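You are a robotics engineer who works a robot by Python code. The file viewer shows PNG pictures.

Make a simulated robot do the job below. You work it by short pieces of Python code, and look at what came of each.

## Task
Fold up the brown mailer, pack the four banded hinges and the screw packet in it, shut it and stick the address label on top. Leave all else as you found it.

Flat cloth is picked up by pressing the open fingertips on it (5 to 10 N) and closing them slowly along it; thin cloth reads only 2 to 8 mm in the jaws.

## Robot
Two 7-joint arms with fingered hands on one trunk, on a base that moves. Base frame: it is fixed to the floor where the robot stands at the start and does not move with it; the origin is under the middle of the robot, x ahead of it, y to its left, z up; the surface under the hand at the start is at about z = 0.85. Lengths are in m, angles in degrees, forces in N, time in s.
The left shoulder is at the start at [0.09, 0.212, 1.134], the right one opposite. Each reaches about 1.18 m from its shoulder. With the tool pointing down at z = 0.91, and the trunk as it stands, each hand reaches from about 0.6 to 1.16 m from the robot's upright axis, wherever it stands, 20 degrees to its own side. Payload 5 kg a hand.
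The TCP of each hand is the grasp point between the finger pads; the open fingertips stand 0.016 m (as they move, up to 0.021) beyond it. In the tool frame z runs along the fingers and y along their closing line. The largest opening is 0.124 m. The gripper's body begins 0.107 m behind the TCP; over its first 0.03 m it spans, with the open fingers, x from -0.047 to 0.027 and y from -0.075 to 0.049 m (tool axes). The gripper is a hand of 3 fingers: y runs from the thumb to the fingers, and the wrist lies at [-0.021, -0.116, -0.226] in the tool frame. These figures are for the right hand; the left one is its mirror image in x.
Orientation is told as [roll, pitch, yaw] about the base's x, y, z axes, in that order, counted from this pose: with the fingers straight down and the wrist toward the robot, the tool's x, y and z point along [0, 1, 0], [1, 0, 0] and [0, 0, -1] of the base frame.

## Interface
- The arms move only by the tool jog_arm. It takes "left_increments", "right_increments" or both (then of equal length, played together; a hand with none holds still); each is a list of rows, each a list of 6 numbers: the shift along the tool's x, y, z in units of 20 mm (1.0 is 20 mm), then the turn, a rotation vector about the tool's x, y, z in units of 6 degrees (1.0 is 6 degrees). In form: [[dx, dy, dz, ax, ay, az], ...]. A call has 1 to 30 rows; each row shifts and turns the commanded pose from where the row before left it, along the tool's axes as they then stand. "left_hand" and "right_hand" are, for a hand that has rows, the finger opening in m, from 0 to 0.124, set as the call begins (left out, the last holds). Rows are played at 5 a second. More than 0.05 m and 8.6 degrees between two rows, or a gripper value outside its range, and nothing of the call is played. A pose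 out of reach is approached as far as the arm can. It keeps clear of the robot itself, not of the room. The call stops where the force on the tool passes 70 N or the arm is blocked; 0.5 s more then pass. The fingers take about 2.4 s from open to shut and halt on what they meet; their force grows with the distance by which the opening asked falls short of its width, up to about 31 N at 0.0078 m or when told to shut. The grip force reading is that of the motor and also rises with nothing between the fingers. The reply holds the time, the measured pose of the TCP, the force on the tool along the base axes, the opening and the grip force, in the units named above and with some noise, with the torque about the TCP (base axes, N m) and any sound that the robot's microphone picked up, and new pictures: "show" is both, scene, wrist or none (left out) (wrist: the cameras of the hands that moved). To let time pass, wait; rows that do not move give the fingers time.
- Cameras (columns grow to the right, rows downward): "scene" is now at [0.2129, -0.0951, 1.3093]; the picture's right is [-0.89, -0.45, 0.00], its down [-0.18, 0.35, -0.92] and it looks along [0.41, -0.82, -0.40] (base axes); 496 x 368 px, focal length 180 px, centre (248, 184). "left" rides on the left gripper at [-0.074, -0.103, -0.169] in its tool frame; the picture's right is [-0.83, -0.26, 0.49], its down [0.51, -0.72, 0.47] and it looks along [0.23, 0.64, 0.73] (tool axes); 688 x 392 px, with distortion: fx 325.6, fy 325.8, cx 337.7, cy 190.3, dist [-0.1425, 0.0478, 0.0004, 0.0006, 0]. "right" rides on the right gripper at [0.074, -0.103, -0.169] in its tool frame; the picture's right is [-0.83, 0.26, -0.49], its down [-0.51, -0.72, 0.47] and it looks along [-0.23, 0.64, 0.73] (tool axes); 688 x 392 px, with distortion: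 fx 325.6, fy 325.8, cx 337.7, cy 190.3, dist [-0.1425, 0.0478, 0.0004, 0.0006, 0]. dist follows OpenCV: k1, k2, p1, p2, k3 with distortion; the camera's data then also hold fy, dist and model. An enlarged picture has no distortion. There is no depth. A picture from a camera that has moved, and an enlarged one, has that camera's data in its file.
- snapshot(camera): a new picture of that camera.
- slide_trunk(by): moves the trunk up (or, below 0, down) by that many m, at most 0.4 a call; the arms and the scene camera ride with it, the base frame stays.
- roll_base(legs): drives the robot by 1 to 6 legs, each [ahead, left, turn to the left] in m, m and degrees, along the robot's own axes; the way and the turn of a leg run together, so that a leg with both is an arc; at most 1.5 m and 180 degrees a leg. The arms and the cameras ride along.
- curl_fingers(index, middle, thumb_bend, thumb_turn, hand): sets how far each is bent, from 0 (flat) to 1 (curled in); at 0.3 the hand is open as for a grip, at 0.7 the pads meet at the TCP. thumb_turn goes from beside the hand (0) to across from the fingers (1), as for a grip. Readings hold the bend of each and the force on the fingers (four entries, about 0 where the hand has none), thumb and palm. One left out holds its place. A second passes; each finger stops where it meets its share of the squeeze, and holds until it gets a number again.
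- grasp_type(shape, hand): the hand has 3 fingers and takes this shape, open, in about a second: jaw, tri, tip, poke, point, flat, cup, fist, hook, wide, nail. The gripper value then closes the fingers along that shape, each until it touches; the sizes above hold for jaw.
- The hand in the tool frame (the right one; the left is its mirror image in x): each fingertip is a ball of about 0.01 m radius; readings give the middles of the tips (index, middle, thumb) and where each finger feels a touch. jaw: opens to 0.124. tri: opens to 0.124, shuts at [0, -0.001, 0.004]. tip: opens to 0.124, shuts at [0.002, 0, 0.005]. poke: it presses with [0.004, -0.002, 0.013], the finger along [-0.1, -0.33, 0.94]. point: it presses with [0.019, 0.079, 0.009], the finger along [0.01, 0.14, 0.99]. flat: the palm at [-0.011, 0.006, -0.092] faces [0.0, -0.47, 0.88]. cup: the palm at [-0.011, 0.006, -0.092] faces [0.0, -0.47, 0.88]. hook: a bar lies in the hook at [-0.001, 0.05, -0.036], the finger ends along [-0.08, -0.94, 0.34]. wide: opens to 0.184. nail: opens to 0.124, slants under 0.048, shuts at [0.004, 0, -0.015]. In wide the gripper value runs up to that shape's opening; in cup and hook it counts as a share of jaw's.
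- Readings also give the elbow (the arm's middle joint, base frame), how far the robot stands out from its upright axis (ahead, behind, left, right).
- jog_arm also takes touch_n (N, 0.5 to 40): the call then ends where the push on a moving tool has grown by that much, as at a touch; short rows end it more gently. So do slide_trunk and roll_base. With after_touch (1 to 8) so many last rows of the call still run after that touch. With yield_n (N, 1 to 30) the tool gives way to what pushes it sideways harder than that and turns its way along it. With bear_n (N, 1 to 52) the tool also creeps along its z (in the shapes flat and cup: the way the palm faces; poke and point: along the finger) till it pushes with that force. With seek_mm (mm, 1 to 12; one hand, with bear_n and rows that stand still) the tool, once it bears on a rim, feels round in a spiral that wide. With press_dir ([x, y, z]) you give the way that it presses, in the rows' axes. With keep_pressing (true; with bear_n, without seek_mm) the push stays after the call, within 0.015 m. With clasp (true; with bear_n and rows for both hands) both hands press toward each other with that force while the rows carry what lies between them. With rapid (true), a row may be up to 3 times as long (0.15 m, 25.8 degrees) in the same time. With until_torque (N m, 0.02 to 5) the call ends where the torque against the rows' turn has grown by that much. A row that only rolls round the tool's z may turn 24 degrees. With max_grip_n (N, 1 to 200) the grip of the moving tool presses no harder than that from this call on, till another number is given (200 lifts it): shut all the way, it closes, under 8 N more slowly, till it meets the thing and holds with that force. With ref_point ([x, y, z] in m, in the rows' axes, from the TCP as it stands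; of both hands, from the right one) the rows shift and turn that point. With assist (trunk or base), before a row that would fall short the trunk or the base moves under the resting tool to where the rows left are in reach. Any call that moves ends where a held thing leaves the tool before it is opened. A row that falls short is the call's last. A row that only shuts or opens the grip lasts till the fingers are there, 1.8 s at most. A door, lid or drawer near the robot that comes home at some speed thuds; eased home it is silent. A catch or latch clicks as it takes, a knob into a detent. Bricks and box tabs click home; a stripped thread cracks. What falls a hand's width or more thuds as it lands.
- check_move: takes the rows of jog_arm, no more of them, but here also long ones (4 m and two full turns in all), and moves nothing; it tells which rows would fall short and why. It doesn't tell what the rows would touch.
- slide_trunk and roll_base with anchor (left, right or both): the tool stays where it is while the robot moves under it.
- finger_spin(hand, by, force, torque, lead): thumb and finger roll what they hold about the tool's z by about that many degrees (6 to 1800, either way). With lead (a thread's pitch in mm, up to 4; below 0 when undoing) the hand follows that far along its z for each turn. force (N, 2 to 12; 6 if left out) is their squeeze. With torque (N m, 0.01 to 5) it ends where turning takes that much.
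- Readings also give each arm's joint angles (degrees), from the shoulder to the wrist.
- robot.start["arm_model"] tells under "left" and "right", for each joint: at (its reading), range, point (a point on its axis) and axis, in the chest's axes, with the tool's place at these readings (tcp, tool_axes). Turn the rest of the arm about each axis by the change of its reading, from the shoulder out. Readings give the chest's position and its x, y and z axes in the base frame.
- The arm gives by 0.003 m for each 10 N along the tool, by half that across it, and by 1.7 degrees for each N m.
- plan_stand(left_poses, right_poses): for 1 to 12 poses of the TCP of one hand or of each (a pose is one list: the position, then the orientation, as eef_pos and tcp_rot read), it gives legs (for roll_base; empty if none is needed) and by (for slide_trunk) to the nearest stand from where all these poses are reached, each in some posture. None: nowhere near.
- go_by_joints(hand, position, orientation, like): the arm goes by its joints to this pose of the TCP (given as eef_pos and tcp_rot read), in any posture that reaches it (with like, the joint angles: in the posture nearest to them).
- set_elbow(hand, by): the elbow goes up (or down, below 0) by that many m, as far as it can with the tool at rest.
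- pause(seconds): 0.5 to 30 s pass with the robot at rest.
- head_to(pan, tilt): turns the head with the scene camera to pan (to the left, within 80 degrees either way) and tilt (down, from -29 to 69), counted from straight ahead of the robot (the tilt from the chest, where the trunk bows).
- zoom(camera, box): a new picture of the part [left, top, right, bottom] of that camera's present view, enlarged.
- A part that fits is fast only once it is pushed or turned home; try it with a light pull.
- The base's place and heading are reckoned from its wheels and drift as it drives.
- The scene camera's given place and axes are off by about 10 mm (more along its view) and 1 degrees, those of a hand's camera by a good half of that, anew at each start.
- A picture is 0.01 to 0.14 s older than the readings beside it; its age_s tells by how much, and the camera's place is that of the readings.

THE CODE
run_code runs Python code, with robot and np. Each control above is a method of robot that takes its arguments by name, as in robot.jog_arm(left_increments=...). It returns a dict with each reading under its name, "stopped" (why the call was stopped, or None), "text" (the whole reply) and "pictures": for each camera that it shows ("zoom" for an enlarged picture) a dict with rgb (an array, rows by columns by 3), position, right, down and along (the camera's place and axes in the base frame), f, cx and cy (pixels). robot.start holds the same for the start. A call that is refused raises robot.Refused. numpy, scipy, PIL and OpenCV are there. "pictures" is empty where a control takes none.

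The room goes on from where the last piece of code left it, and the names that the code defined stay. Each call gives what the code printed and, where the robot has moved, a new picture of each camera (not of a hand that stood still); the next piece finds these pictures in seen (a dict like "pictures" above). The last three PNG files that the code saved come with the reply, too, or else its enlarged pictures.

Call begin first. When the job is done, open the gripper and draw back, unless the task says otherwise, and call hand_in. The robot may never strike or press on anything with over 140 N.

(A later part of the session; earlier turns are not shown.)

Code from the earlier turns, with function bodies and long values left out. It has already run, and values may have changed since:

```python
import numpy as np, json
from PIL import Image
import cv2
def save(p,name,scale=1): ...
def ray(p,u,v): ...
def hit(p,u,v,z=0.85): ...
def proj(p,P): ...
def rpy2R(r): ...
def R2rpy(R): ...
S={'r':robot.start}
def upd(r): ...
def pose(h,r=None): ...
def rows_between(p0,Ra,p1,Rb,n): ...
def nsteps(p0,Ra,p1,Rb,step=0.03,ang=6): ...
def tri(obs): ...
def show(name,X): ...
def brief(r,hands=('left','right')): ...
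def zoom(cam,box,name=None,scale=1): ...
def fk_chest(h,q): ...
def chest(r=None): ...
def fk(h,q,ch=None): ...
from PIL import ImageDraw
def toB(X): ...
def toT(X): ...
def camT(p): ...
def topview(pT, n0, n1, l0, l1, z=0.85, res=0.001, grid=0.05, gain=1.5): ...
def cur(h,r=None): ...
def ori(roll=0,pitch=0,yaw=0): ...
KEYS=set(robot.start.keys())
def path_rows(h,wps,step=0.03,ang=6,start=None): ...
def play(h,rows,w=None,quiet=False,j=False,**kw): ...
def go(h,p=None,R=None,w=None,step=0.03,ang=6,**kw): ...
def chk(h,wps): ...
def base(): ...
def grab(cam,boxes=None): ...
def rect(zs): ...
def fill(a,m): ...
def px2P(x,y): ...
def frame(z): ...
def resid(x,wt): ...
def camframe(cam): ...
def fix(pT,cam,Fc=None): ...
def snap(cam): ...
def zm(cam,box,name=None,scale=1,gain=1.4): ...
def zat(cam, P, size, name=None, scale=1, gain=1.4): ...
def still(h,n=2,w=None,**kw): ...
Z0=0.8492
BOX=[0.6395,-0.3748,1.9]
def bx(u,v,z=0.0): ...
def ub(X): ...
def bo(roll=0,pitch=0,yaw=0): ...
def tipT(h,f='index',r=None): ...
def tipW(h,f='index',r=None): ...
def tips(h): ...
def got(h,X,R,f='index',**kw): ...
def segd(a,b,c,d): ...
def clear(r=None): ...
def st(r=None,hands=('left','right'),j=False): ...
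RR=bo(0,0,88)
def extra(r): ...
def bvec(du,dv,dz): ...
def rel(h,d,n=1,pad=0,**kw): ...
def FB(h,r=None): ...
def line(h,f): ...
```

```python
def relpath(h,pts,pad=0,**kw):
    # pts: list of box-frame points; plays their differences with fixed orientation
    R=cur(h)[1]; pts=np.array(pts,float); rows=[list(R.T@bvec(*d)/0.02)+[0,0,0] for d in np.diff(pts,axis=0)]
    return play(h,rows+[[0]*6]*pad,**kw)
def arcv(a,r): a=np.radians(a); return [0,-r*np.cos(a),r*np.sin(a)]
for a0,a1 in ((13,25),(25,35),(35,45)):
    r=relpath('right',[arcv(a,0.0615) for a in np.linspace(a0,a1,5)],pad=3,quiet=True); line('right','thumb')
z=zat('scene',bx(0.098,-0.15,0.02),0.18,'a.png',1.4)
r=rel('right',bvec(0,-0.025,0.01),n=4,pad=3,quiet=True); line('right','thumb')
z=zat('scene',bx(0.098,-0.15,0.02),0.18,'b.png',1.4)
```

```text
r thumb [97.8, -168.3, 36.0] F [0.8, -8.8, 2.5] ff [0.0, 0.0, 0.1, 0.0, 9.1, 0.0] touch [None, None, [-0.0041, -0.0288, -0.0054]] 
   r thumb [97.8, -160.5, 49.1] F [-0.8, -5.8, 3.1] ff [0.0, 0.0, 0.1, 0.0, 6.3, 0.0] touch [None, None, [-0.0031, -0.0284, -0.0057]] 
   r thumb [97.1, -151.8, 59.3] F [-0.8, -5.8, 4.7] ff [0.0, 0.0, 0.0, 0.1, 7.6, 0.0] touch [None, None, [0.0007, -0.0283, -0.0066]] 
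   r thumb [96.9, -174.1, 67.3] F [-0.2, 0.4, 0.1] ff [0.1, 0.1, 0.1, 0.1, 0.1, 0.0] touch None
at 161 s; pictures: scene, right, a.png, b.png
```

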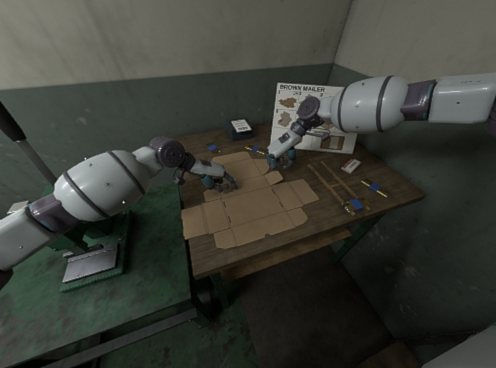

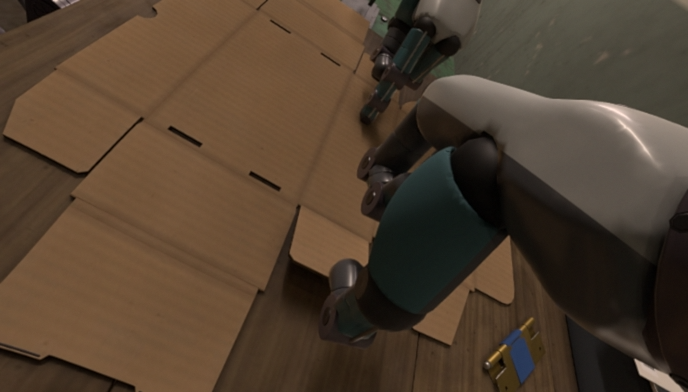

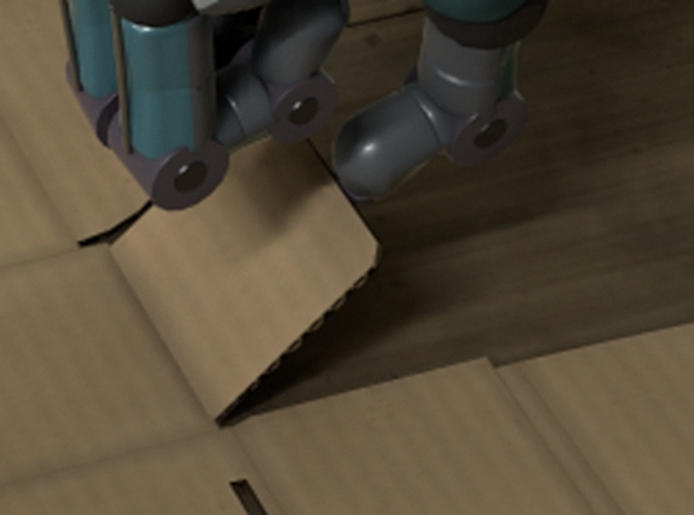

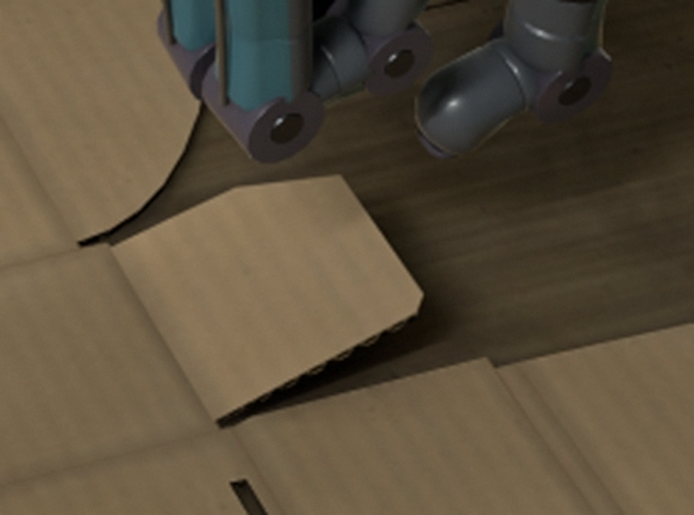

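```python
ANG={k:0.0 for k in 'F B L R FL FR BL BR Ls Li Rs Ri lid flap WL WR'.split()}
DU,DV,HW,HB,HS,WS,HI,DL,HF,VE,VL=0.0675,0.109,0.0725,0.072,0.0728,0.008,0.0685,0.129,0.068,0.1055,0.0975
TZ=0.003
def child(Fm,org,out,ang):
    # Fm=(o,e_out,e_along,e_normal); org=(a,b) in the parent's (out,along); out=(x,y) direction in the parent plane
    o,e1,e2,e3=Fm; o2=o+org[0]*e1+org[1]*e2; d=out[0]*e1+out[1]*e2; al=np.cross(e3,d); a=np.radians(ang)
    return (o2,d*np.cos(a)+e3*np.sin(a),al,e3*np.cos(a)-d*np.sin(a))
def model(A=None):
    A={**ANG,**(A or {})}; I3=np.eye(3); Fr={'base':(np.array([0,0,TZ]),I3[0],I3[1],I3[2])}; Pl={}
    Pl['base']=[(-DU,-DV),(DU,-DV),(DU,DV),(-DU,DV)]
    Fr['F']=child(Fr['base'],(-DU,0),(-1,0),A['F']); Pl['F']=[(0,VE),(HW,VE),(HW,0.01),(HW-0.01,0),(HW,-0.01),(HW,-VE),(0,-VE)]
    Fr['B']=child(Fr['base'],(DU,0),(1,0),A['B']); Pl['B']=[(0,VE),(HB,VE),(HB,-VE),(0,-VE)]
    ear=[(0,0.002),(0.058,0.002),(0.0615,0.006),(0.0615,0.053),(0.037,0.068),(0,0.071)]
    for k,par,s in (('FL','F',-1),('FR','F',1),('BL','B',1),('BR','B',-1)):
        Fr[k]=child(Fr[par],(0,s*VE),(0,s),A[k]); Pl[k]=[(a,-s*b) for a,b in ear]
    for k,s in (('L',1),('R',-1)):
        Fr[k]=child(Fr['base'],(0,s*DV),(0,s),A[k]); Pl[k]=[(0,0.068),(HS,0.068),(HS,-0.068),(0,-0.068)]
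        Fr[k+'s']=child(Fr[k],(HS,0),(1,0),A[k+'s']); Pl[k+'s']=[(0,0.064),(WS,0.064),(WS,-0.064),(0,-0.064)]
        Fr[k+'i']=child(Fr[k+'s'],(WS,0),(1,0),A[k+'i']); Pl[k+'i']=[(0,0.064),(HI,0.061),(HI,-0.061),(0,-0.064)]
    Fr['lid']=child(Fr['B'],(HB,0),(1,0),A['lid']); Pl['lid']=[(0,VL),(DL,VL),(DL,-VL),(0,-VL)]
    Fr['flap']=child(Fr['lid'],(DL,0),(1,0),A['flap']); Pl['flap']=[(0,0.0925),(HF-0.017,0.0925),(HF-0.005,0.087),(HF,0.075),(HF,-0.075),(HF-0.005,-0.087),(HF-0.017,-0.0925),(0,-0.0925)]
    wing=[(0,0.002),(0.02,0.007),(0.04,0.024),(0.0635,0.058),(0.0635,0.10),(0,0.124)]
    for k,s in (('WL',1),('WR',-1)):
        Fr[k]=child(Fr['lid'],(0,s*VL),(0,s),A[k]); Pl[k]=[(a,-s*b) for a,b in wing]
    return Fr,{k:np.array([Fr[k][0]+a*Fr[k][1]+b*Fr[k][2] for a,b in Pl[k]]) for k in Pl}
def bxs(P):
    P=np.atleast_2d(P); a=np.radians(BOX[2])
    return np.stack([BOX[0]+P[:,0]*np.cos(a)-P[:,1]*np.sin(a),BOX[1]+P[:,0]*np.sin(a)+P[:,1]*np.cos(a),Z0+P[:,2]],1)
def overlay(z,name,scale=1.5,A=None,keys=None,gain=1.5,extra_pts=None):
    I=Image.fromarray(np.clip(z['rgb']*gain,0,255).astype(np.uint8)); I=I.resize((int(I.width*scale),int(I.height*scale)),Image.LANCZOS); d=ImageDraw.Draw(I)
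    for k,P in model(A)[1].items():
        if keys is not None and k not in keys: continue
        for a,b in zip(P,np.roll(P,-1,0)):
            Q=bxs(a+(b-a)*np.linspace(0,1,max(2,int(np.linalg.norm(b-a)/0.004)))[:,None])
            Q=Q[(Q-z['position'])@z['along']>0.5*np.linalg.norm(Q-z['position'],axis=1)]
            if len(Q):
                for x,y in proj(z,Q)*scale: d.ellipse([x-.6,y-.6,x+.6,y+.6],fill=(0,255,255))
    if extra_pts is not None:
        for x,y in proj(z,extra_pts)*scale: d.ellipse([x-3,y-3,x+3,y+3],outline=(255,0,0))
    if name: I.save(name)
    return np.array(I)
def edgescore(zs,A,keys):
    s=0
    for z in zs:
        if '_g' not in z:
            g=cv2.GaussianBlur(np.log(cv2.cvtColor(z['rgb'],cv2.COLOR_RGB2GRAY).astype(np.float32)+8),(0,0),1.5); z['_g']=(cv2.Sobel(g,cv2.CV_32F,1,0),cv2.Sobel(g,cv2.CV_32F,0,1))
        gx,gy=z['_g']; h,w=gx.shape; M=model(A)[1]
        for k in keys:
            P=M[k]
            for a,b in zip(P[:-1],P[1:]):
                Q=bxs(a+(b-a)*np.linspace(0.05,0.95,max(2,int(np.linalg.norm(b-a)/0.003)))[:,None]); uv=proj(z,Q)
                t=uv[-1]-uv[0]; t/=np.linalg.norm(t)+1e-9; ij=np.floor(uv).astype(int); ok=(ij[:,0]>=0)&(ij[:,0]<w)&(ij[:,1]>=0)&(ij[:,1]<h); ij=ij[ok]
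                s+=np.sqrt(np.minimum(np.abs(gx[ij[:,1],ij[:,0]]*t[1]-gy[ij[:,1],ij[:,0]]*t[0]),0.5)).sum()
    return s
def fitang(zs,k,lo,hi,keys=None):
    aa=np.arange(lo,hi+.1,0.5); sc=[edgescore(zs,{k:a},keys or [k]) for a in aa]; ANG[k]=float(aa[int(np.argmax(sc))]); print(k,ANG[k]); return ANG[k]
fitang([z],'BR',0,60)
overlay(z,'a.png',1.6)
z2=zat('scene',bx(0.08,0,0),0.75); overlay(z2,'b.png',2.2)
```

```text
BR 23.0
at 161 s; pictures: a.png, b.png
```

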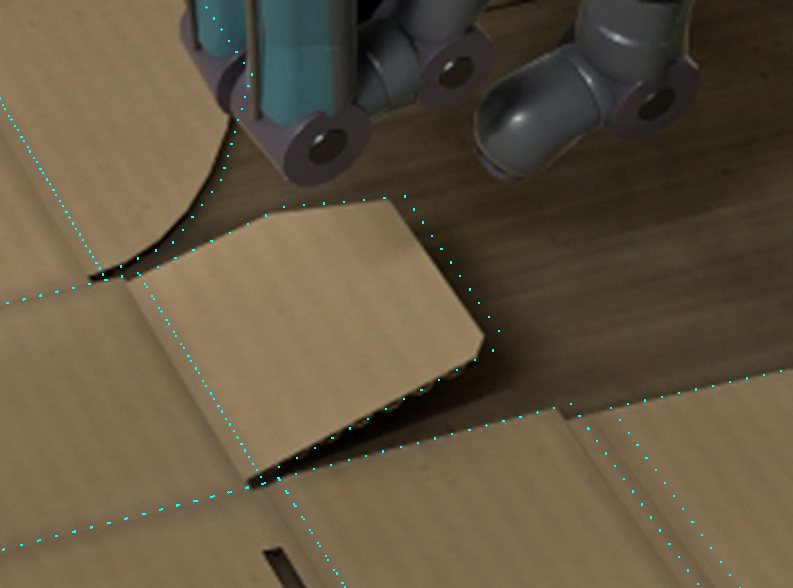

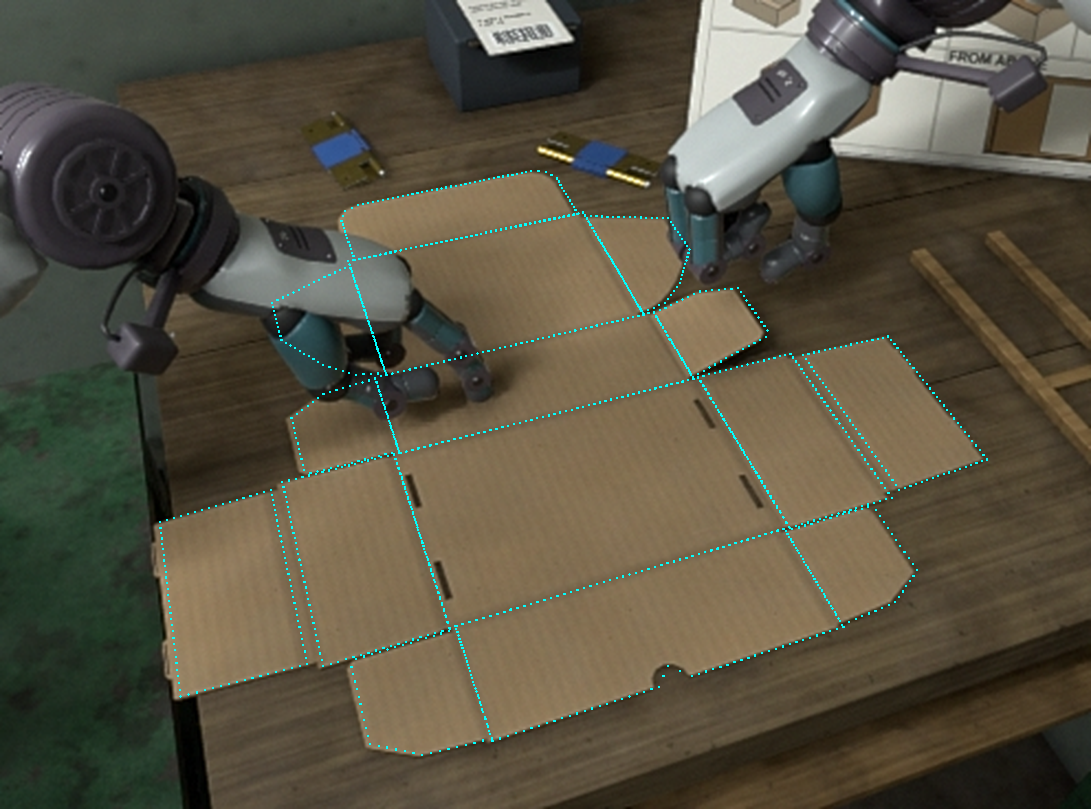

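```python
BOX[1]+=0.0015
def pan(k,a,rho,al=0.0,d=0.014,A=None):
    o,e1,e2,e3=model({**(A or {}),k:a})[0][k]; return o+rho*e1+al*e2-d*e3
def tpath(h,f,pts,R=None,step=0.008,ang=5,pad=0,tip=None,**kw):
    # move a fingertip through box-frame points (absolute); R: one orientation or a list
    t=tipT(h,f) if tip is None else np.array(tip); Rs=R if isinstance(R,list) else [cur(h)[1] if R is None else R]*len(pts)
    wps=[(bx(*q)-Ri@t,Ri) for q,Ri in zip(pts,Rs)]
    kw.setdefault('quiet',True)
    r=play(h,path_rows(h,wps,step,ang)+[[0]*6]*pad,**kw); line(h,f)
    if r['stopped']: print('   STOPPED:',r['stopped'])
    return r
print(pan('BR',30,0.05,0.03),pan('BR',118,0.05,0.03))
r=tpath('right','thumb',[[0.0975,-0.188,0.05],[0.0975,-0.188,0.0145]],RR,pad=2)
r=tpath('right','thumb',[[0.0975,-0.16,0.0145]]+[pan('BR',a,0.05,0.03) for a in range(32,61,7)],RR,step=0.005,pad=3)
z=zat('scene',bx(0.098,-0.13,0.03),0.2,'a.png',1.4)
r=tpath('right','thumb',[pan('BR',a,0.05,0.03) for a in range(67,96,7)],RR,pad=3)
r=tpath('right','thumb',[pan('BR',a,0.05,0.03) for a in (102,110,118)],RR,pad=3)
z=zat('scene',bx(0.098,-0.11,0.03),0.2); fitang([z],'BR',90,140); overlay(z,'b.png',1.4)
r=tpath('right','thumb',[pan('BR',a,0.05,0.03) for a in (105,90,75)]+[[0.0975,-0.16,0.09]],RR,pad=3)
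z=zat('scene',bx(0.098,-0.11,0.03),0.2); fitang([z],'BR',60,120); overlay(z,'c.png',1.4)
```

```text
[ 0.0975     -0.15580127  0.01587564] [ 0.0975     -0.09438769  0.05371998]
   r thumb [97.1, -189.3, 12.6] F [0.0, -0.1, -0.3] ff [0.0, 0.0, 0.0, 0.1, 0.1, 0.1] touch None 
   r thumb [98.7, -143.7, 39.9] F [-0.2, -0.8, -0.9] ff [0.0, 0.0, 0.0, 0.1, 1.0, 0.1] touch [None, None, [0.003, -0.026, -0.0221]] 
   r thumb [95.2, -114.0, 54.8] F [-0.0, -0.8, -0.6] ff [0.1, 0.0, 0.0, 0.0, 0.6, 0.0] touch [None, None, [0.0032, -0.0249, -0.0158]] 
   r thumb [97.9, -96.5, 52.4] F [-0.1, -1.3, -0.2] ff [0.0, 0.0, 0.0, 0.1, 1.0, 0.0] touch [None, None, [-0.0038, -0.0259, -0.0066]] 
BR 120.0
   r thumb [96.6, -158.0, 88.7] F [0.1, -0.3, -0.2] ff [0.0, 0.0, 0.1, 0.1, 0.0, 0.0] touch None 
BR 80.5
at 174 s; pictures: scene, right, left, a.png, b.png, c.png
```

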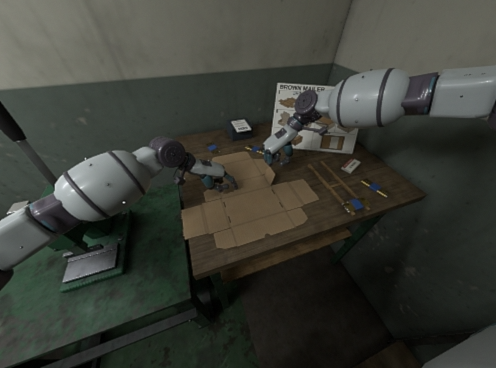

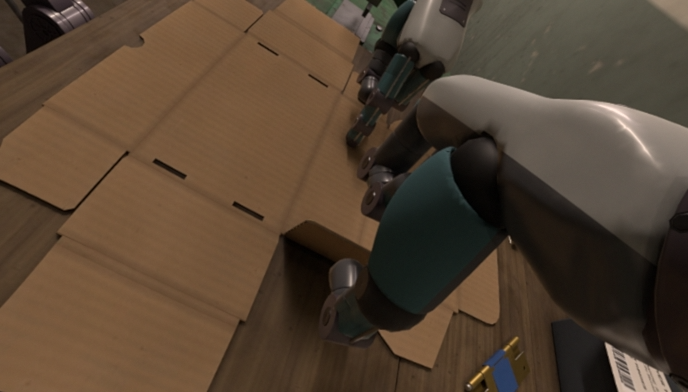

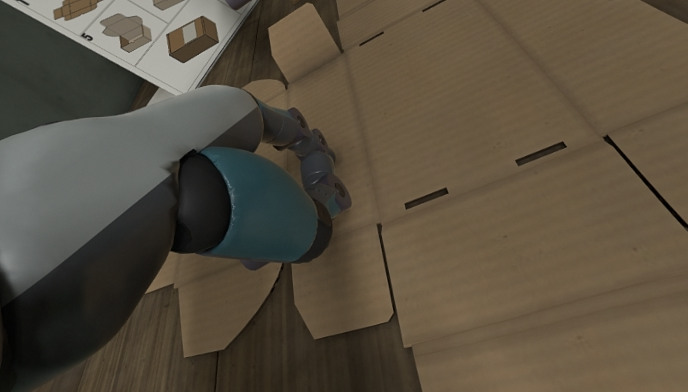

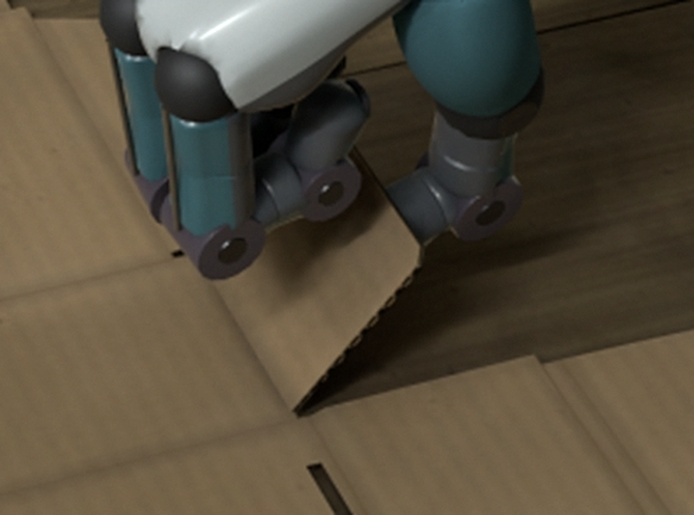

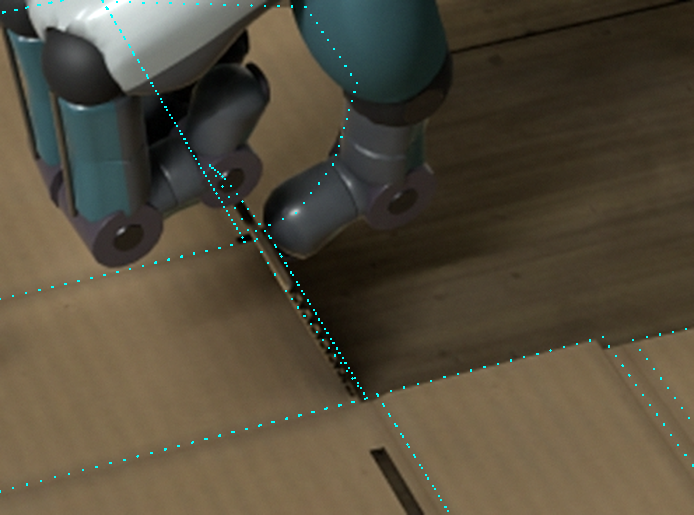

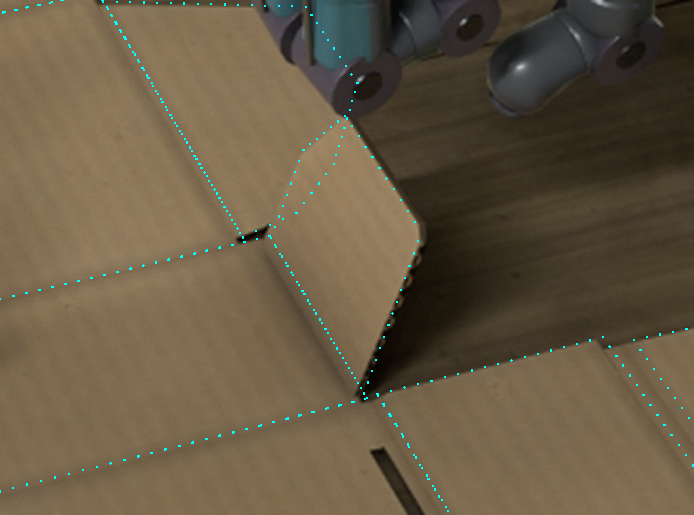

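```python
r=rel('right',[0,0,0.04],n=3,quiet=True)
r=upd(robot.grasp_type(shape='poke',hand='right')); print(r['right_fingertips'])
z=zat('scene',bx(0.098,-0.11,0.03),0.2); fitang([z],'BR',60,120)
q=pan('BR',88,0.048,0.03,d=-0.011)
r=tpath('right','index',[[q[0],q[1],0.10],q],RR,step=0.015,pad=1)
r=tpath('right','index',[pan('BR',a,0.048,0.03,d=-0.0095) for a in range(80,5,-8)],RR,pad=2)
r=rel('right',[0,0,-0.012],n=8,touch_n=4,quiet=True); line('right','index')
r=upd(robot.pause(seconds=2))
r=rel('right',[0,0,0.08],n=6,pad=2,quiet=True)
z=zat('scene',bx(0.098,-0.12,0.02),0.2); fitang([z],'BR',0,90); overlay(z,'a.png',1.4)
```

```text
[[0.0039, 0.0078, 0.0063], [-0.0124, -0.0038, -0.0515], [0.0131, -0.0005, -0.0467]]
BR 79.5
   r index [96.1, -103.4, 52.5] F [-0.1, -0.3, 0.2] ff [0.0, 0.0, 0.0, 0.0, 0.0, 0.1] touch None 
   r index [97.9, -152.2, 19.2] F [0.2, 0.4, 0.0] ff [0.4, 0.0, 0.0, 0.0, 0.1, 0.1] touch [[0.0076, 0.0037, 0.0152], None, None] 
   r index [97.6, -152.0, 15.3] F [0.1, -0.2, 1.8] ff [1.4, 0.0, 0.1, 0.0, 0.0, 0.0] touch [[0.0084, 0.004, 0.0154], None, None] STOP
BR 9.0
at 186 s; pictures: scene, right, a.png
```

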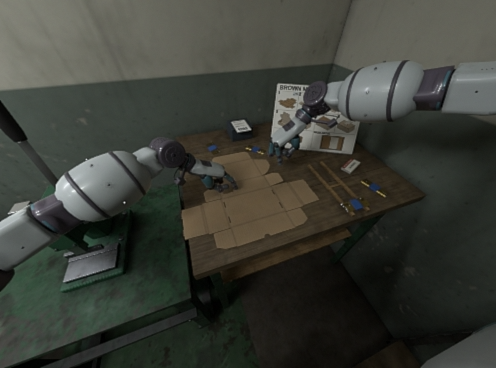

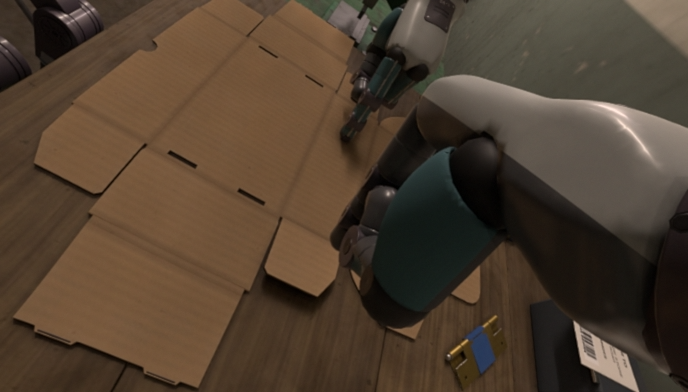

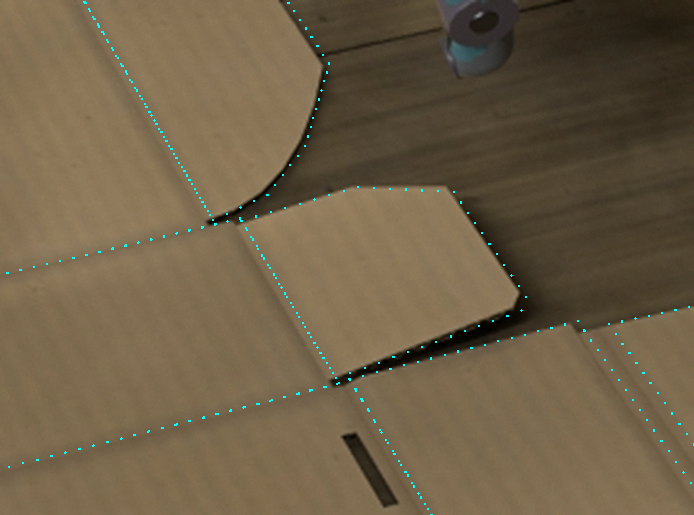

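```python
def lift(h,dz=0.05): 
    return rel(h,[0,0,dz],n=max(2,int(dz/0.012)),quiet=True)
def press(h,u,v,R,F=10,f='index',zapp=0.05,zs=0.0):
    tpath(h,f,[[u,v,zapp+zs],[u,v,0.019+zs]],R,step=0.02,ang=6,pad=1)
    r=rel(h,[0,0,-0.016],n=8,touch_n=3,quiet=True)
    r=still(h,4,bear_n=F,keep_pressing=True); line(h,f); return r
lift('left',0.04)
press('left',0.215,0.07,bo(0,0,-80),12); st(hands=['left'],j=True)
lift('right',0.04)
r=upd(robot.grasp_type(shape='nail',hand='right')); r=still('right',8,0.046)
r=upd(robot.curl_fingers(hand='right',middle=1,thumb_bend=0.3,thumb_turn=0.1)); print(r['right_fingertips'])
RF_=bo(0,0,20)
chk('right',[(bx(0.358,-0.04,0.1)-RF_@tipT('right'),RF_),(bx(0.358,-0.04,0.01)-RF_@tipT('right'),RF_)])
r=tpath('right','index',[[0.25,-0.12,0.13],[0.358,-0.045,0.06]],[bo(0,0,50),RF_],step=0.025,pad=1); st(j=True)
```

```text
   l index [212.8, 70.0, 21.6] F [0.4, 0.3, 0.0] ff [0.0, 0.1, 0.0, 0.0, 0.0, 0.1] touch None 
   l index [212.2, 67.2, 10.6] F [0.0, 2.7, 7.7] ff [9.3, 0.0, 0.0, 0.0, 0.2, 0.0] touch [[-0.0215, 0.0817, 0.007], None, None] 
t=193.4
  l p=[0.852, -0.2186, 0.8566] rpy=[-0.5, -1.5, -78.2] F=[-0.9, 3.8, 9.9] w=0.1191 gf=0.0 el=[0.51, 0.18, 1.08] j=[90.0, 24.0, -68.0, 72.0, 89.0, -62.0, -41.0] ff=[9.3, 0.0, 0.0, 0.0, 0.2, 0.0]
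  clear {'lever': 0.144, 'press': 0.154, 'shelf': 0.171}
[[0.0025, 0.0334, -0.0139], [-0.014, -0.0093, -0.0706], [0.0166, -0.0621, 0.003]]
every row is in reach
   r index [358.2, -44.9, 61.2] F [0.2, 0.6, 0.4] ff [0.0, 0.0, 0.0, 0.1, 0.0, 0.0] touch None 
t=203.8
  l p=[0.8522, -0.2203, 0.8563] rpy=[-0.4, -2.0, -77.8] F=[2.8, 3.4, 12.9] w=0.1190 gf=0.0 el=[0.5, 0.18, 1.08] j=[90.0, 24.0, -68.0, 72.0, 89.0, -61.0, -41.0] ff=[12.4, 0.1, 0.0, 0.0, 0.0, 0.0]
  r p=[0.9689, -0.4211, 0.8966] rpy=[0.0, 0.2, 21.9] F=[0.2, 0.6, 0.4] w=0.1477 gf=0.0 el=[0.51, -0.65, 1.32] j=[-54.0, 147.0, 50.0, 70.0, 104.0, -26.0, 13.0] ff=[0.0, 0.0, 0.0, 0.1, 0.0, 0.0]
  clear {'lever': 0.144, 'press': 0.153, 'shelf': 0.215}
at 204 s; pictures: scene, right, left
```

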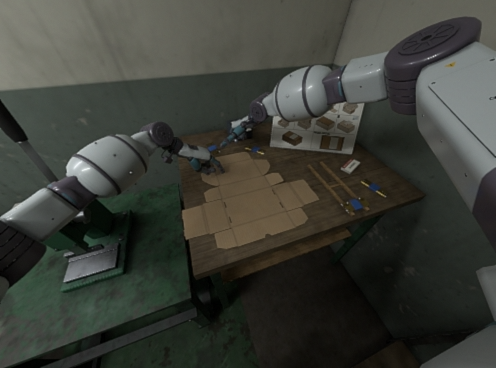

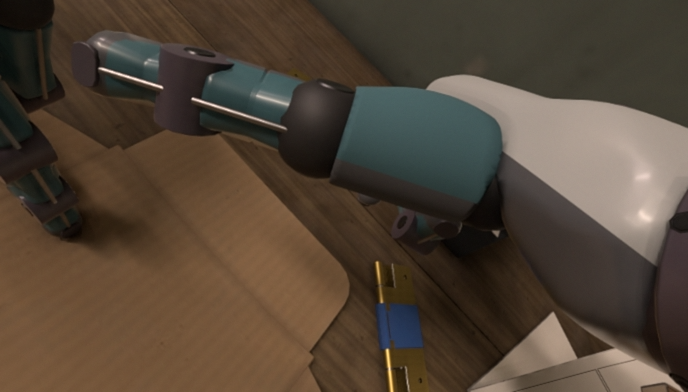

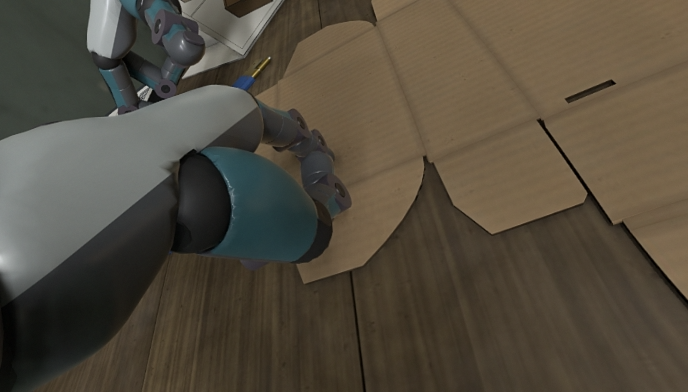

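```python
print(S['r']['right_fingertips'],S['r']['right_bend']); tips('right'); tips('left')
z=zat('scene',bx(0.28,0,0.06),0.42,'a.png',2)
```

```text
[[0.0025, 0.0334, -0.0139], [-0.014, -0.0093, -0.0706], [0.1298, -0.043, -0.0806]] [0.64, 1.0, 0.32, 0.11]
   right tips(box mm): [[358.2, -44.9, 61.2], [323.9, -75.0, 118.0], [243.1, 48.6, 128.1]] ff [0.0, 0.0, 0.0, 0.1, 0.0, 0.0] bend [0.64, 1.0, 0.32, 0.11]
   left tips(box mm): [[213.9, 65.9, 10.1], [230.3, 159.3, 75.8], [201.3, 106.7, 41.4]] ff [12.4, 0.1, 0.0, 0.0, 0.0, 0.0] bend [0.28, 1.0, 1.0, 0.86]
at 204 s; pictures: a.png
```

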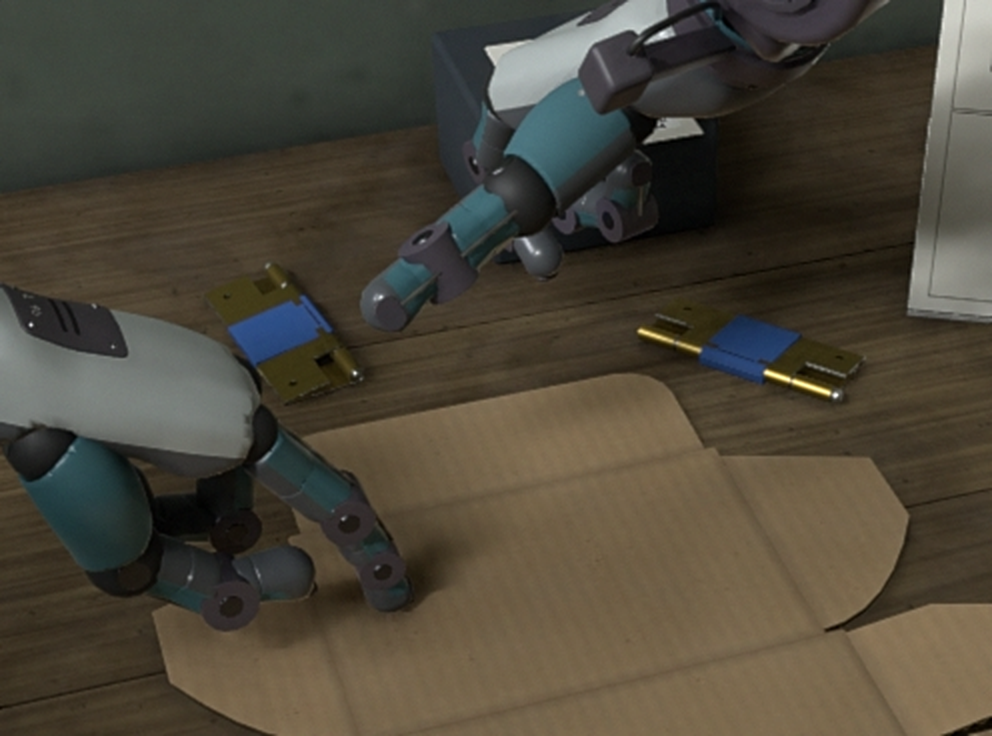

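```python
def curl(h,**kw):
    r=upd(robot.curl_fingers(hand=h,**kw)); r=upd(robot.pause(seconds=1.0)); print('  ',h,r[h+'_fingertips'],r[h+'_bend'],r[h+'_finger forces']); return r
lift('right',0.03)
curl('right',thumb_bend=0.6,thumb_turn=0.1)
curl('right',thumb_bend=0.8,thumb_turn=0.1)
tips('right')
z=zat('scene',bx(0.28,0,0.08),0.42,'a.png',2)
```

```text
right [[0.0025, 0.0334, -0.0139], [-0.014, -0.0093, -0.0706], [0.1156, -0.0017, -0.0662]] [0.64, 1.0, 0.54, 0.11] [0.0, 0.0, 0.0, 0.0, 0.0, 0.0]
   right [[0.0025, 0.0334, -0.0139], [-0.014, -0.0093, -0.0706], [0.0929, 0.0289, -0.0575]] [0.64, 1.0, 0.81, 0.12] [0.1, 0.1, 0.0, 0.0, 0.0, 0.0]
   right tips(box mm): [[357.2, -44.7, 89.9], [322.9, -74.8, 146.7], [322.0, 38.7, 133.4]] ff [0.1, 0.1, 0.0, 0.0, 0.0, 0.0] bend [0.64, 1.0, 0.81, 0.12]
at 209 s; pictures: scene, right, a.png
```

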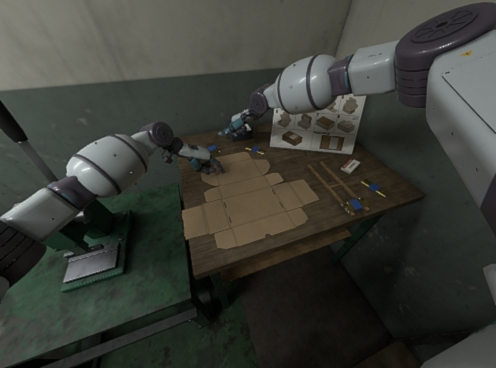

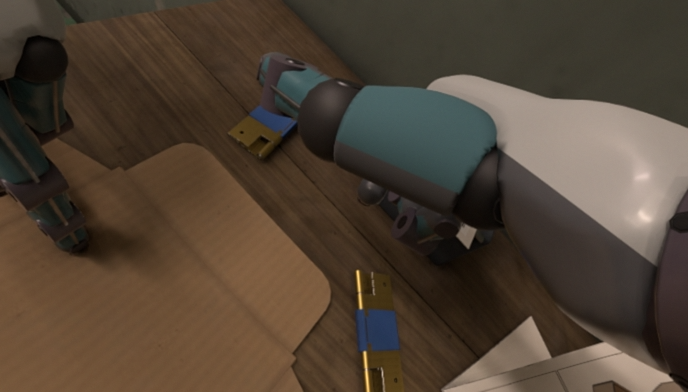

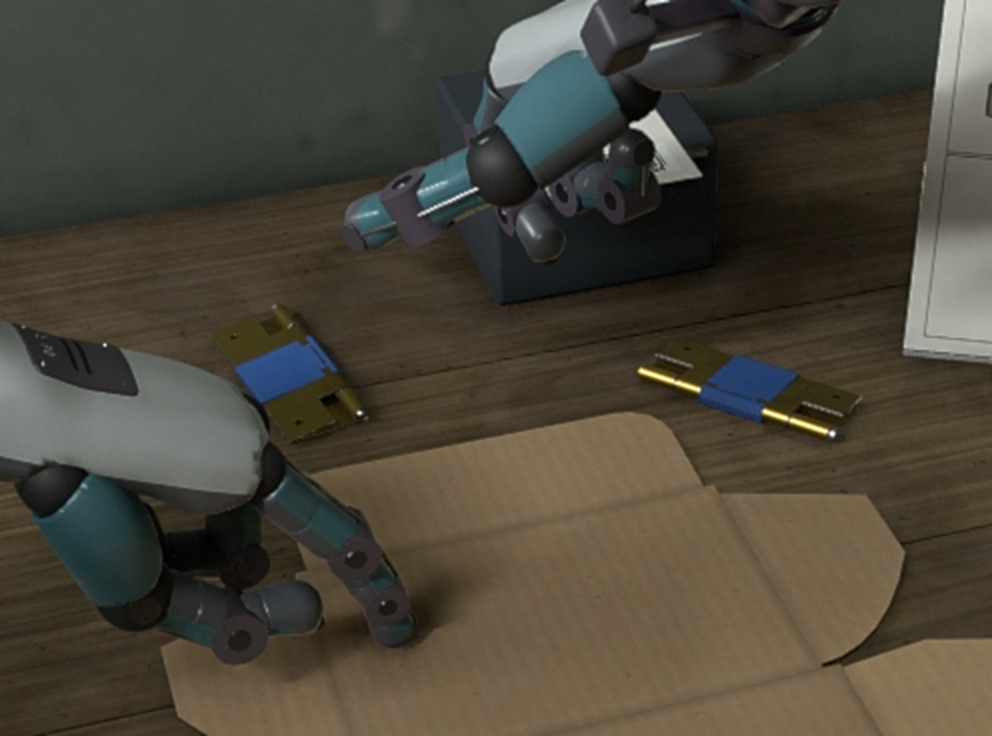

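```python
def to_edge(h,f,start,dirb,R,F=3.5,first=0.007,maxd=0.022):
    # start: (u,v) of the tip's middle; dirb: unit (u,v) toward the edge
    tpath(h,f,[[start[0],start[1],0.04],[start[0],start[1],0.019]],R,step=0.02,pad=1)
    r=rel(h,[0,0,-0.014],n=9,touch_n=2,quiet=True); line(h,f)
    dirb=np.array([dirb[0],dirb[1],0.0]); done=0
    r=still(h,3,bear_n=1.5)
    for d in [first]+[0.0018]*12:
        r=rel(h,bvec(*(dirb*d)),n=max(1,int(d/0.002)),pad=3,quiet=True,bear_n=1.5); done+=d; line(h,f)
        if -FB(h)@dirb>F or done>maxd: break
    return r
def edge_arc(h,f,k,L,angs,al=0.0,A=None):
    for a0,a1 in zip(angs[:-1],angs[1:]):
        n=max(2,int(np.ceil(np.radians(abs(a1-a0))*L/0.003)))
        r=relpath(h,[pan(k,a,L,al,d=0.0015,A=A) for a in np.linspace(a0,a1,n+1)],pad=3,quiet=True); line(h,f)
    return r
to_edge('right','index',(0.358,-0.045),(-1,0),RF_)
z=zat('left',bx(0.34,-0.045,0.01),0.14,'a.png',1.2)
```

```text
r index [357.1, -44.7, 18.3] F [0.4, 0.3, 0.7] ff [0.0, 0.0, 0.0, 0.0, 0.0, 0.1] touch None 
   r index [356.8, -45.1, 11.1] F [0.4, 0.9, 1.4] ff [1.1, 0.0, 0.1, 0.1, 0.0, 0.0] touch [[0.0078, 0.0291, -0.0046], None, None] STOP
   r index [349.8, -43.4, 11.8] F [0.3, 0.1, 2.0] ff [1.7, 0.0, 0.0, 0.0, 0.1, 0.0] touch [[0.0081, 0.0279, -0.0042], None, None] 
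   r index [348.1, -44.2, 10.4] F [0.3, 0.5, 1.9] ff [1.5, 0.0, 0.0, 0.0, 0.1, 0.1] touch [[0.0081, 0.0286, -0.0038], None, None] 
   r index [346.8, -44.3, 10.7] F [0.6, -0.2, 1.4] ff [1.7, 0.0, 0.0, 0.1, 0.1, 0.1] touch [[0.0081, 0.0285, -0.0047], None, None] 
   r index [344.1, -44.7, 11.0] F [0.6, -0.3, 1.5] ff [2.1, 0.0, 0.1, 0.0, 0.1, 0.0] touch [[0.0081, 0.0287, -0.0034], None, None] 
   r index [343.0, -44.4, 10.0] F [0.2, 0.1, 1.2] ff [1.9, 0.0, 0.0, 0.1, 0.1, 0.0] touch [[0.0082, 0.0296, -0.0038], None, None] 
   r index [340.4, -44.3, 10.8] F [0.4, -0.2, 1.5] ff [1.8, 0.0, 0.0, 0.0, 0.0, 0.0] touch [[0.0082, 0.0285, -0.0041], None, None] 
   r index [340.8, -43.2, 11.7] F [2.4, -1.4, 2.0] ff [4.2, 0.0, 0.0, 0.1, 0.0, 0.0] touch [[0.0079, 0.03, -0.0043], None, None] 
   r index [339.5, -42.6, 11.7] F [3.0, -0.9, 1.6] ff [3.8, 0.0, 0.0, 0.1, 0.0, 0.1] touch [[0.0064, 0.031, -0.0031], None, None] 
   r index [340.3, -45.3, 11.6] F [3.6, -1.1, 1.6] ff [5.1, 0.0, 0.0, 0.1, 0.0, 0.0] touch [[0.0069, 0.0316, -0.0023], None, None]
at 224 s; pictures: scene, right, a.png
```

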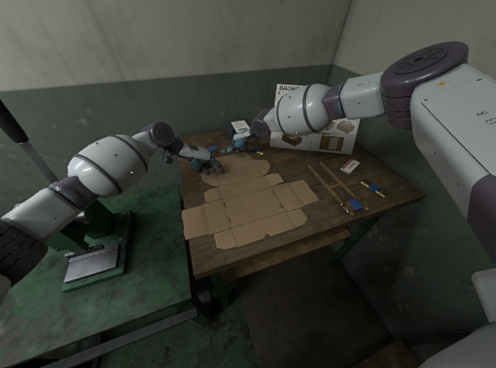

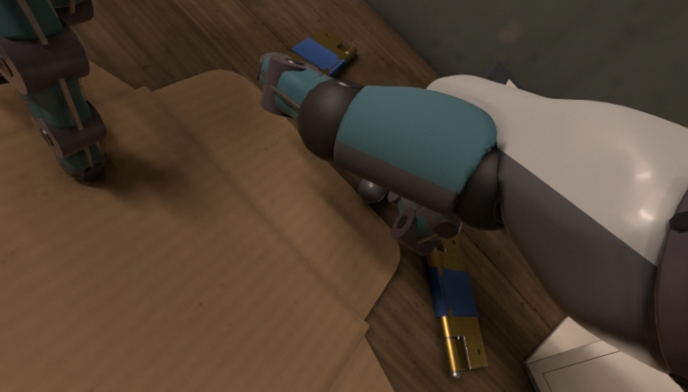

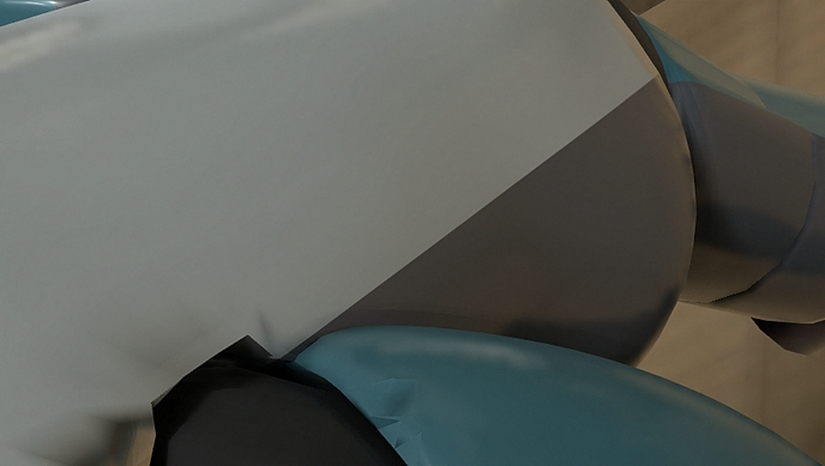

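```python
r=rel('right',bvec(-0.002,0,0),n=1,pad=3,quiet=True); line('right','index')
edge_arc('right','index','flap',0.068,[0,8,18,32,46])
z=zat('scene',bx(0.30,0,0.03),0.3); fitang([z],'flap',0,70); overlay(z,'a.png',1.6)
```

```text
r index [338.1, -42.2, 11.9] F [5.1, -1.5, 1.9] ff [6.2, 0.1, 0.2, 0.1, 0.0, 0.0] touch [[0.0069, 0.0322, -0.0026], None, None] 
   r index [333.8, -43.7, 21.0] F [-0.0, -0.2, 0.1] ff [0.0, 0.1, 0.1, 0.1, 0.0, 0.0] touch None 
   r index [330.5, -44.1, 31.1] F [-0.1, -0.1, 0.1] ff [0.0, 0.1, 0.0, 0.1, 0.0, 0.0] touch None 
   r index [323.9, -46.3, 48.4] F [-0.4, -0.0, -0.1] ff [0.0, 0.1, 0.0, 0.1, 0.0, 0.0] touch None 
   r index [313.6, -44.4, 60.9] F [0.0, 0.1, 0.2] ff [0.1, 0.0, 0.0, 0.1, 0.1, 0.1] touch None 
flap 0.0
at 232 s; pictures: scene, right, a.png
```

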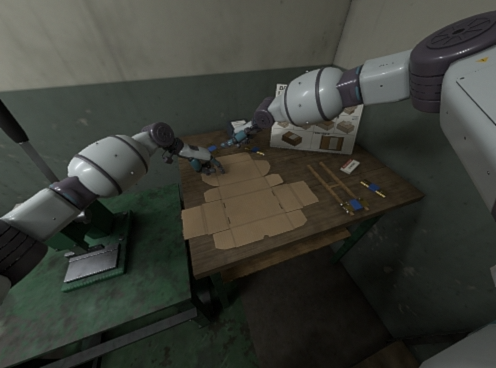

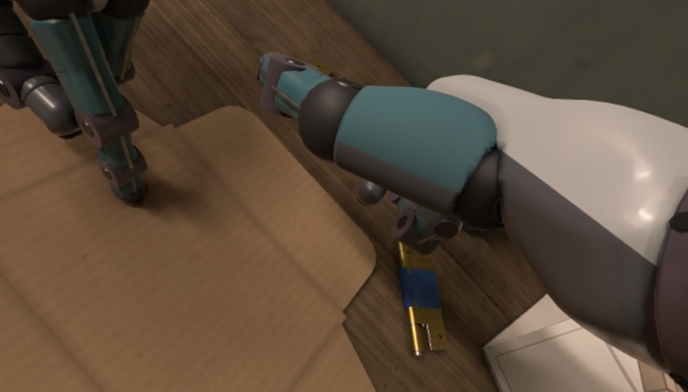

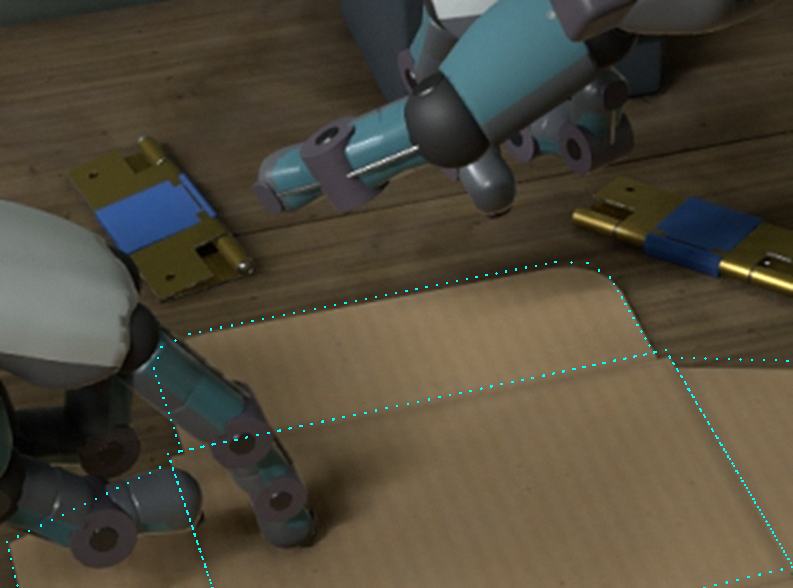

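```python
from scipy.optimize import minimize
def fitbox(zs,keys,span=(0.006,0.006,1.5),n=5):
    b0=list(BOX); best=(-1,None)
    def sc(x):
        BOX[:]=[b0[0]+x[0]*0.001,b0[1]+x[1]*0.001,b0[2]+x[2]*0.3]; return -edgescore(zs,{},keys)
    gr=[(sc([a,b,c]),[a,b,c]) for a in np.linspace(-span[0],span[0],n)*1000 for b in np.linspace(-span[1],span[1],n)*1000 for c in np.linspace(-span[2],span[2],n)/0.3]
    gr.sort(key=lambda t:t[0]); res=[minimize(sc,x,method='Nelder-Mead',options={'initial_simplex':np.vstack([x,np.array(x)+np.eye(3)]),'xatol':0.1,'fatol':0.01}) for _,x in gr[:3]]
    x=min(res,key=lambda s:s.fun).x; sc(x); BOX[:]=[round(float(BOX[0]),4),round(float(BOX[1]),4),round(float(BOX[2]),2)]; print('BOX',BOX)
z=zat('scene',bx(0.06,0,0),0.66); fitbox([z],['F','FL','FR','R','Ri','Li','L','flap','WR']); overlay(z,'a.png',2)
RF_=bo(0,14,12)
tpath('right','index',[[0.355,-0.045,0.06]],RF_,step=0.02); tips('right')
to_edge('right','index',(0.355,-0.045),(-1,0),RF_,F=4.5)
```

```text
BOX [0.6377, -0.3696, 1.14]
   > right hand out of reach, approached as far as the arm can: row 4 (row 4: joint 1, 2 at its end (1 is at the shoulder); short by 0.004 m and 1.0 degrees)
   r index [352.8, -45.4, 60.8] F [-0.5, -0.7, 0.3] ff [0.0, 0.0, 0.1, 0.1, 0.0, 0.0] touch None 
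   right tips(box mm): [[352.8, -45.4, 60.8], [329.2, -68.7, 125.7], [339.4, 43.3, 105.1]] ff [0.0, 0.0, 0.1, 0.1, 0.0, 0.0] bend [0.64, 1.0, 0.81, 0.12]
   > right hand out of reach, approached as far as the arm can: row 1 (row 1: joint 1, 2 at its end (1 is at the shoulder); short by 0.008 m and 1.0 degrees)
   r index [351.2, -45.8, 57.9] F [-0.8, 0.2, 0.0] ff [0.0, 0.0, 0.0, 0.0, 0.0, 0.0] touch None 
   r index [347.7, -44.6, 42.1] F [0.3, -0.4, 0.4] ff [0.1, 0.0, 0.0, 0.1, 0.0, 0.1] touch None 
   r index [339.7, -45.5, 37.3] F [-0.6, -0.4, -0.1] ff [0.0, 0.0, 0.1, 0.1, 0.1, 0.0] touch None 
   r index [338.6, -45.4, 33.3] F [-0.0, -0.0, -0.0] ff [0.0, 0.0, 0.1, 0.0, 0.0, 0.0] touch None 
   r index [335.9, -46.2, 31.7] F [0.1, -0.2, 0.3] ff [0.1, 0.0, 0.0, 0.0, 0.1, 0.0] touch None 
   r index [334.8, -45.7, 29.0] F [-0.1, -0.1, 0.1] ff [0.0, 0.0, 0.0, 0.0, 0.0, 0.0] touch None 
   r index [331.6, -46.6, 26.9] F [-0.2, 0.2, -0.1] ff [0.0, 0.0, 0.1, 0.0, 0.0, 0.0] touch None 
   r index [327.8, -46.7, 23.5] F [0.2, 0.1, -0.2] ff [0.0, 0.0, 0.0, 0.0, 0.1, 0.0] touch None 
   r index [325.4, -46.2, 22.6] F [0.4, 0.1, -0.1] ff [0.1, 0.0, 0.1, 0.0, 0.1, 0.0] touch None 
   r index [323.6, -47.2, 19.2] F [0.0, 0.2, 0.1] ff [0.1, 0.1, 0.0, 0.1, 0.0, 0.0] touch None 
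   r index [320.2, -46.3, 17.2] F [0.0, -0.1, 0.2] ff [0.0, 0.0, 0.0, 0.0, 0.0, 0.0] touch None 
   r index [320.6, -46.6, 14.7] F [-0.0, -0.1, -0.4] ff [0.0, 0.0, 0.1, 0.0, 0.0, 0.0] touch None
at 250 s; pictures: scene, right, a.png
```

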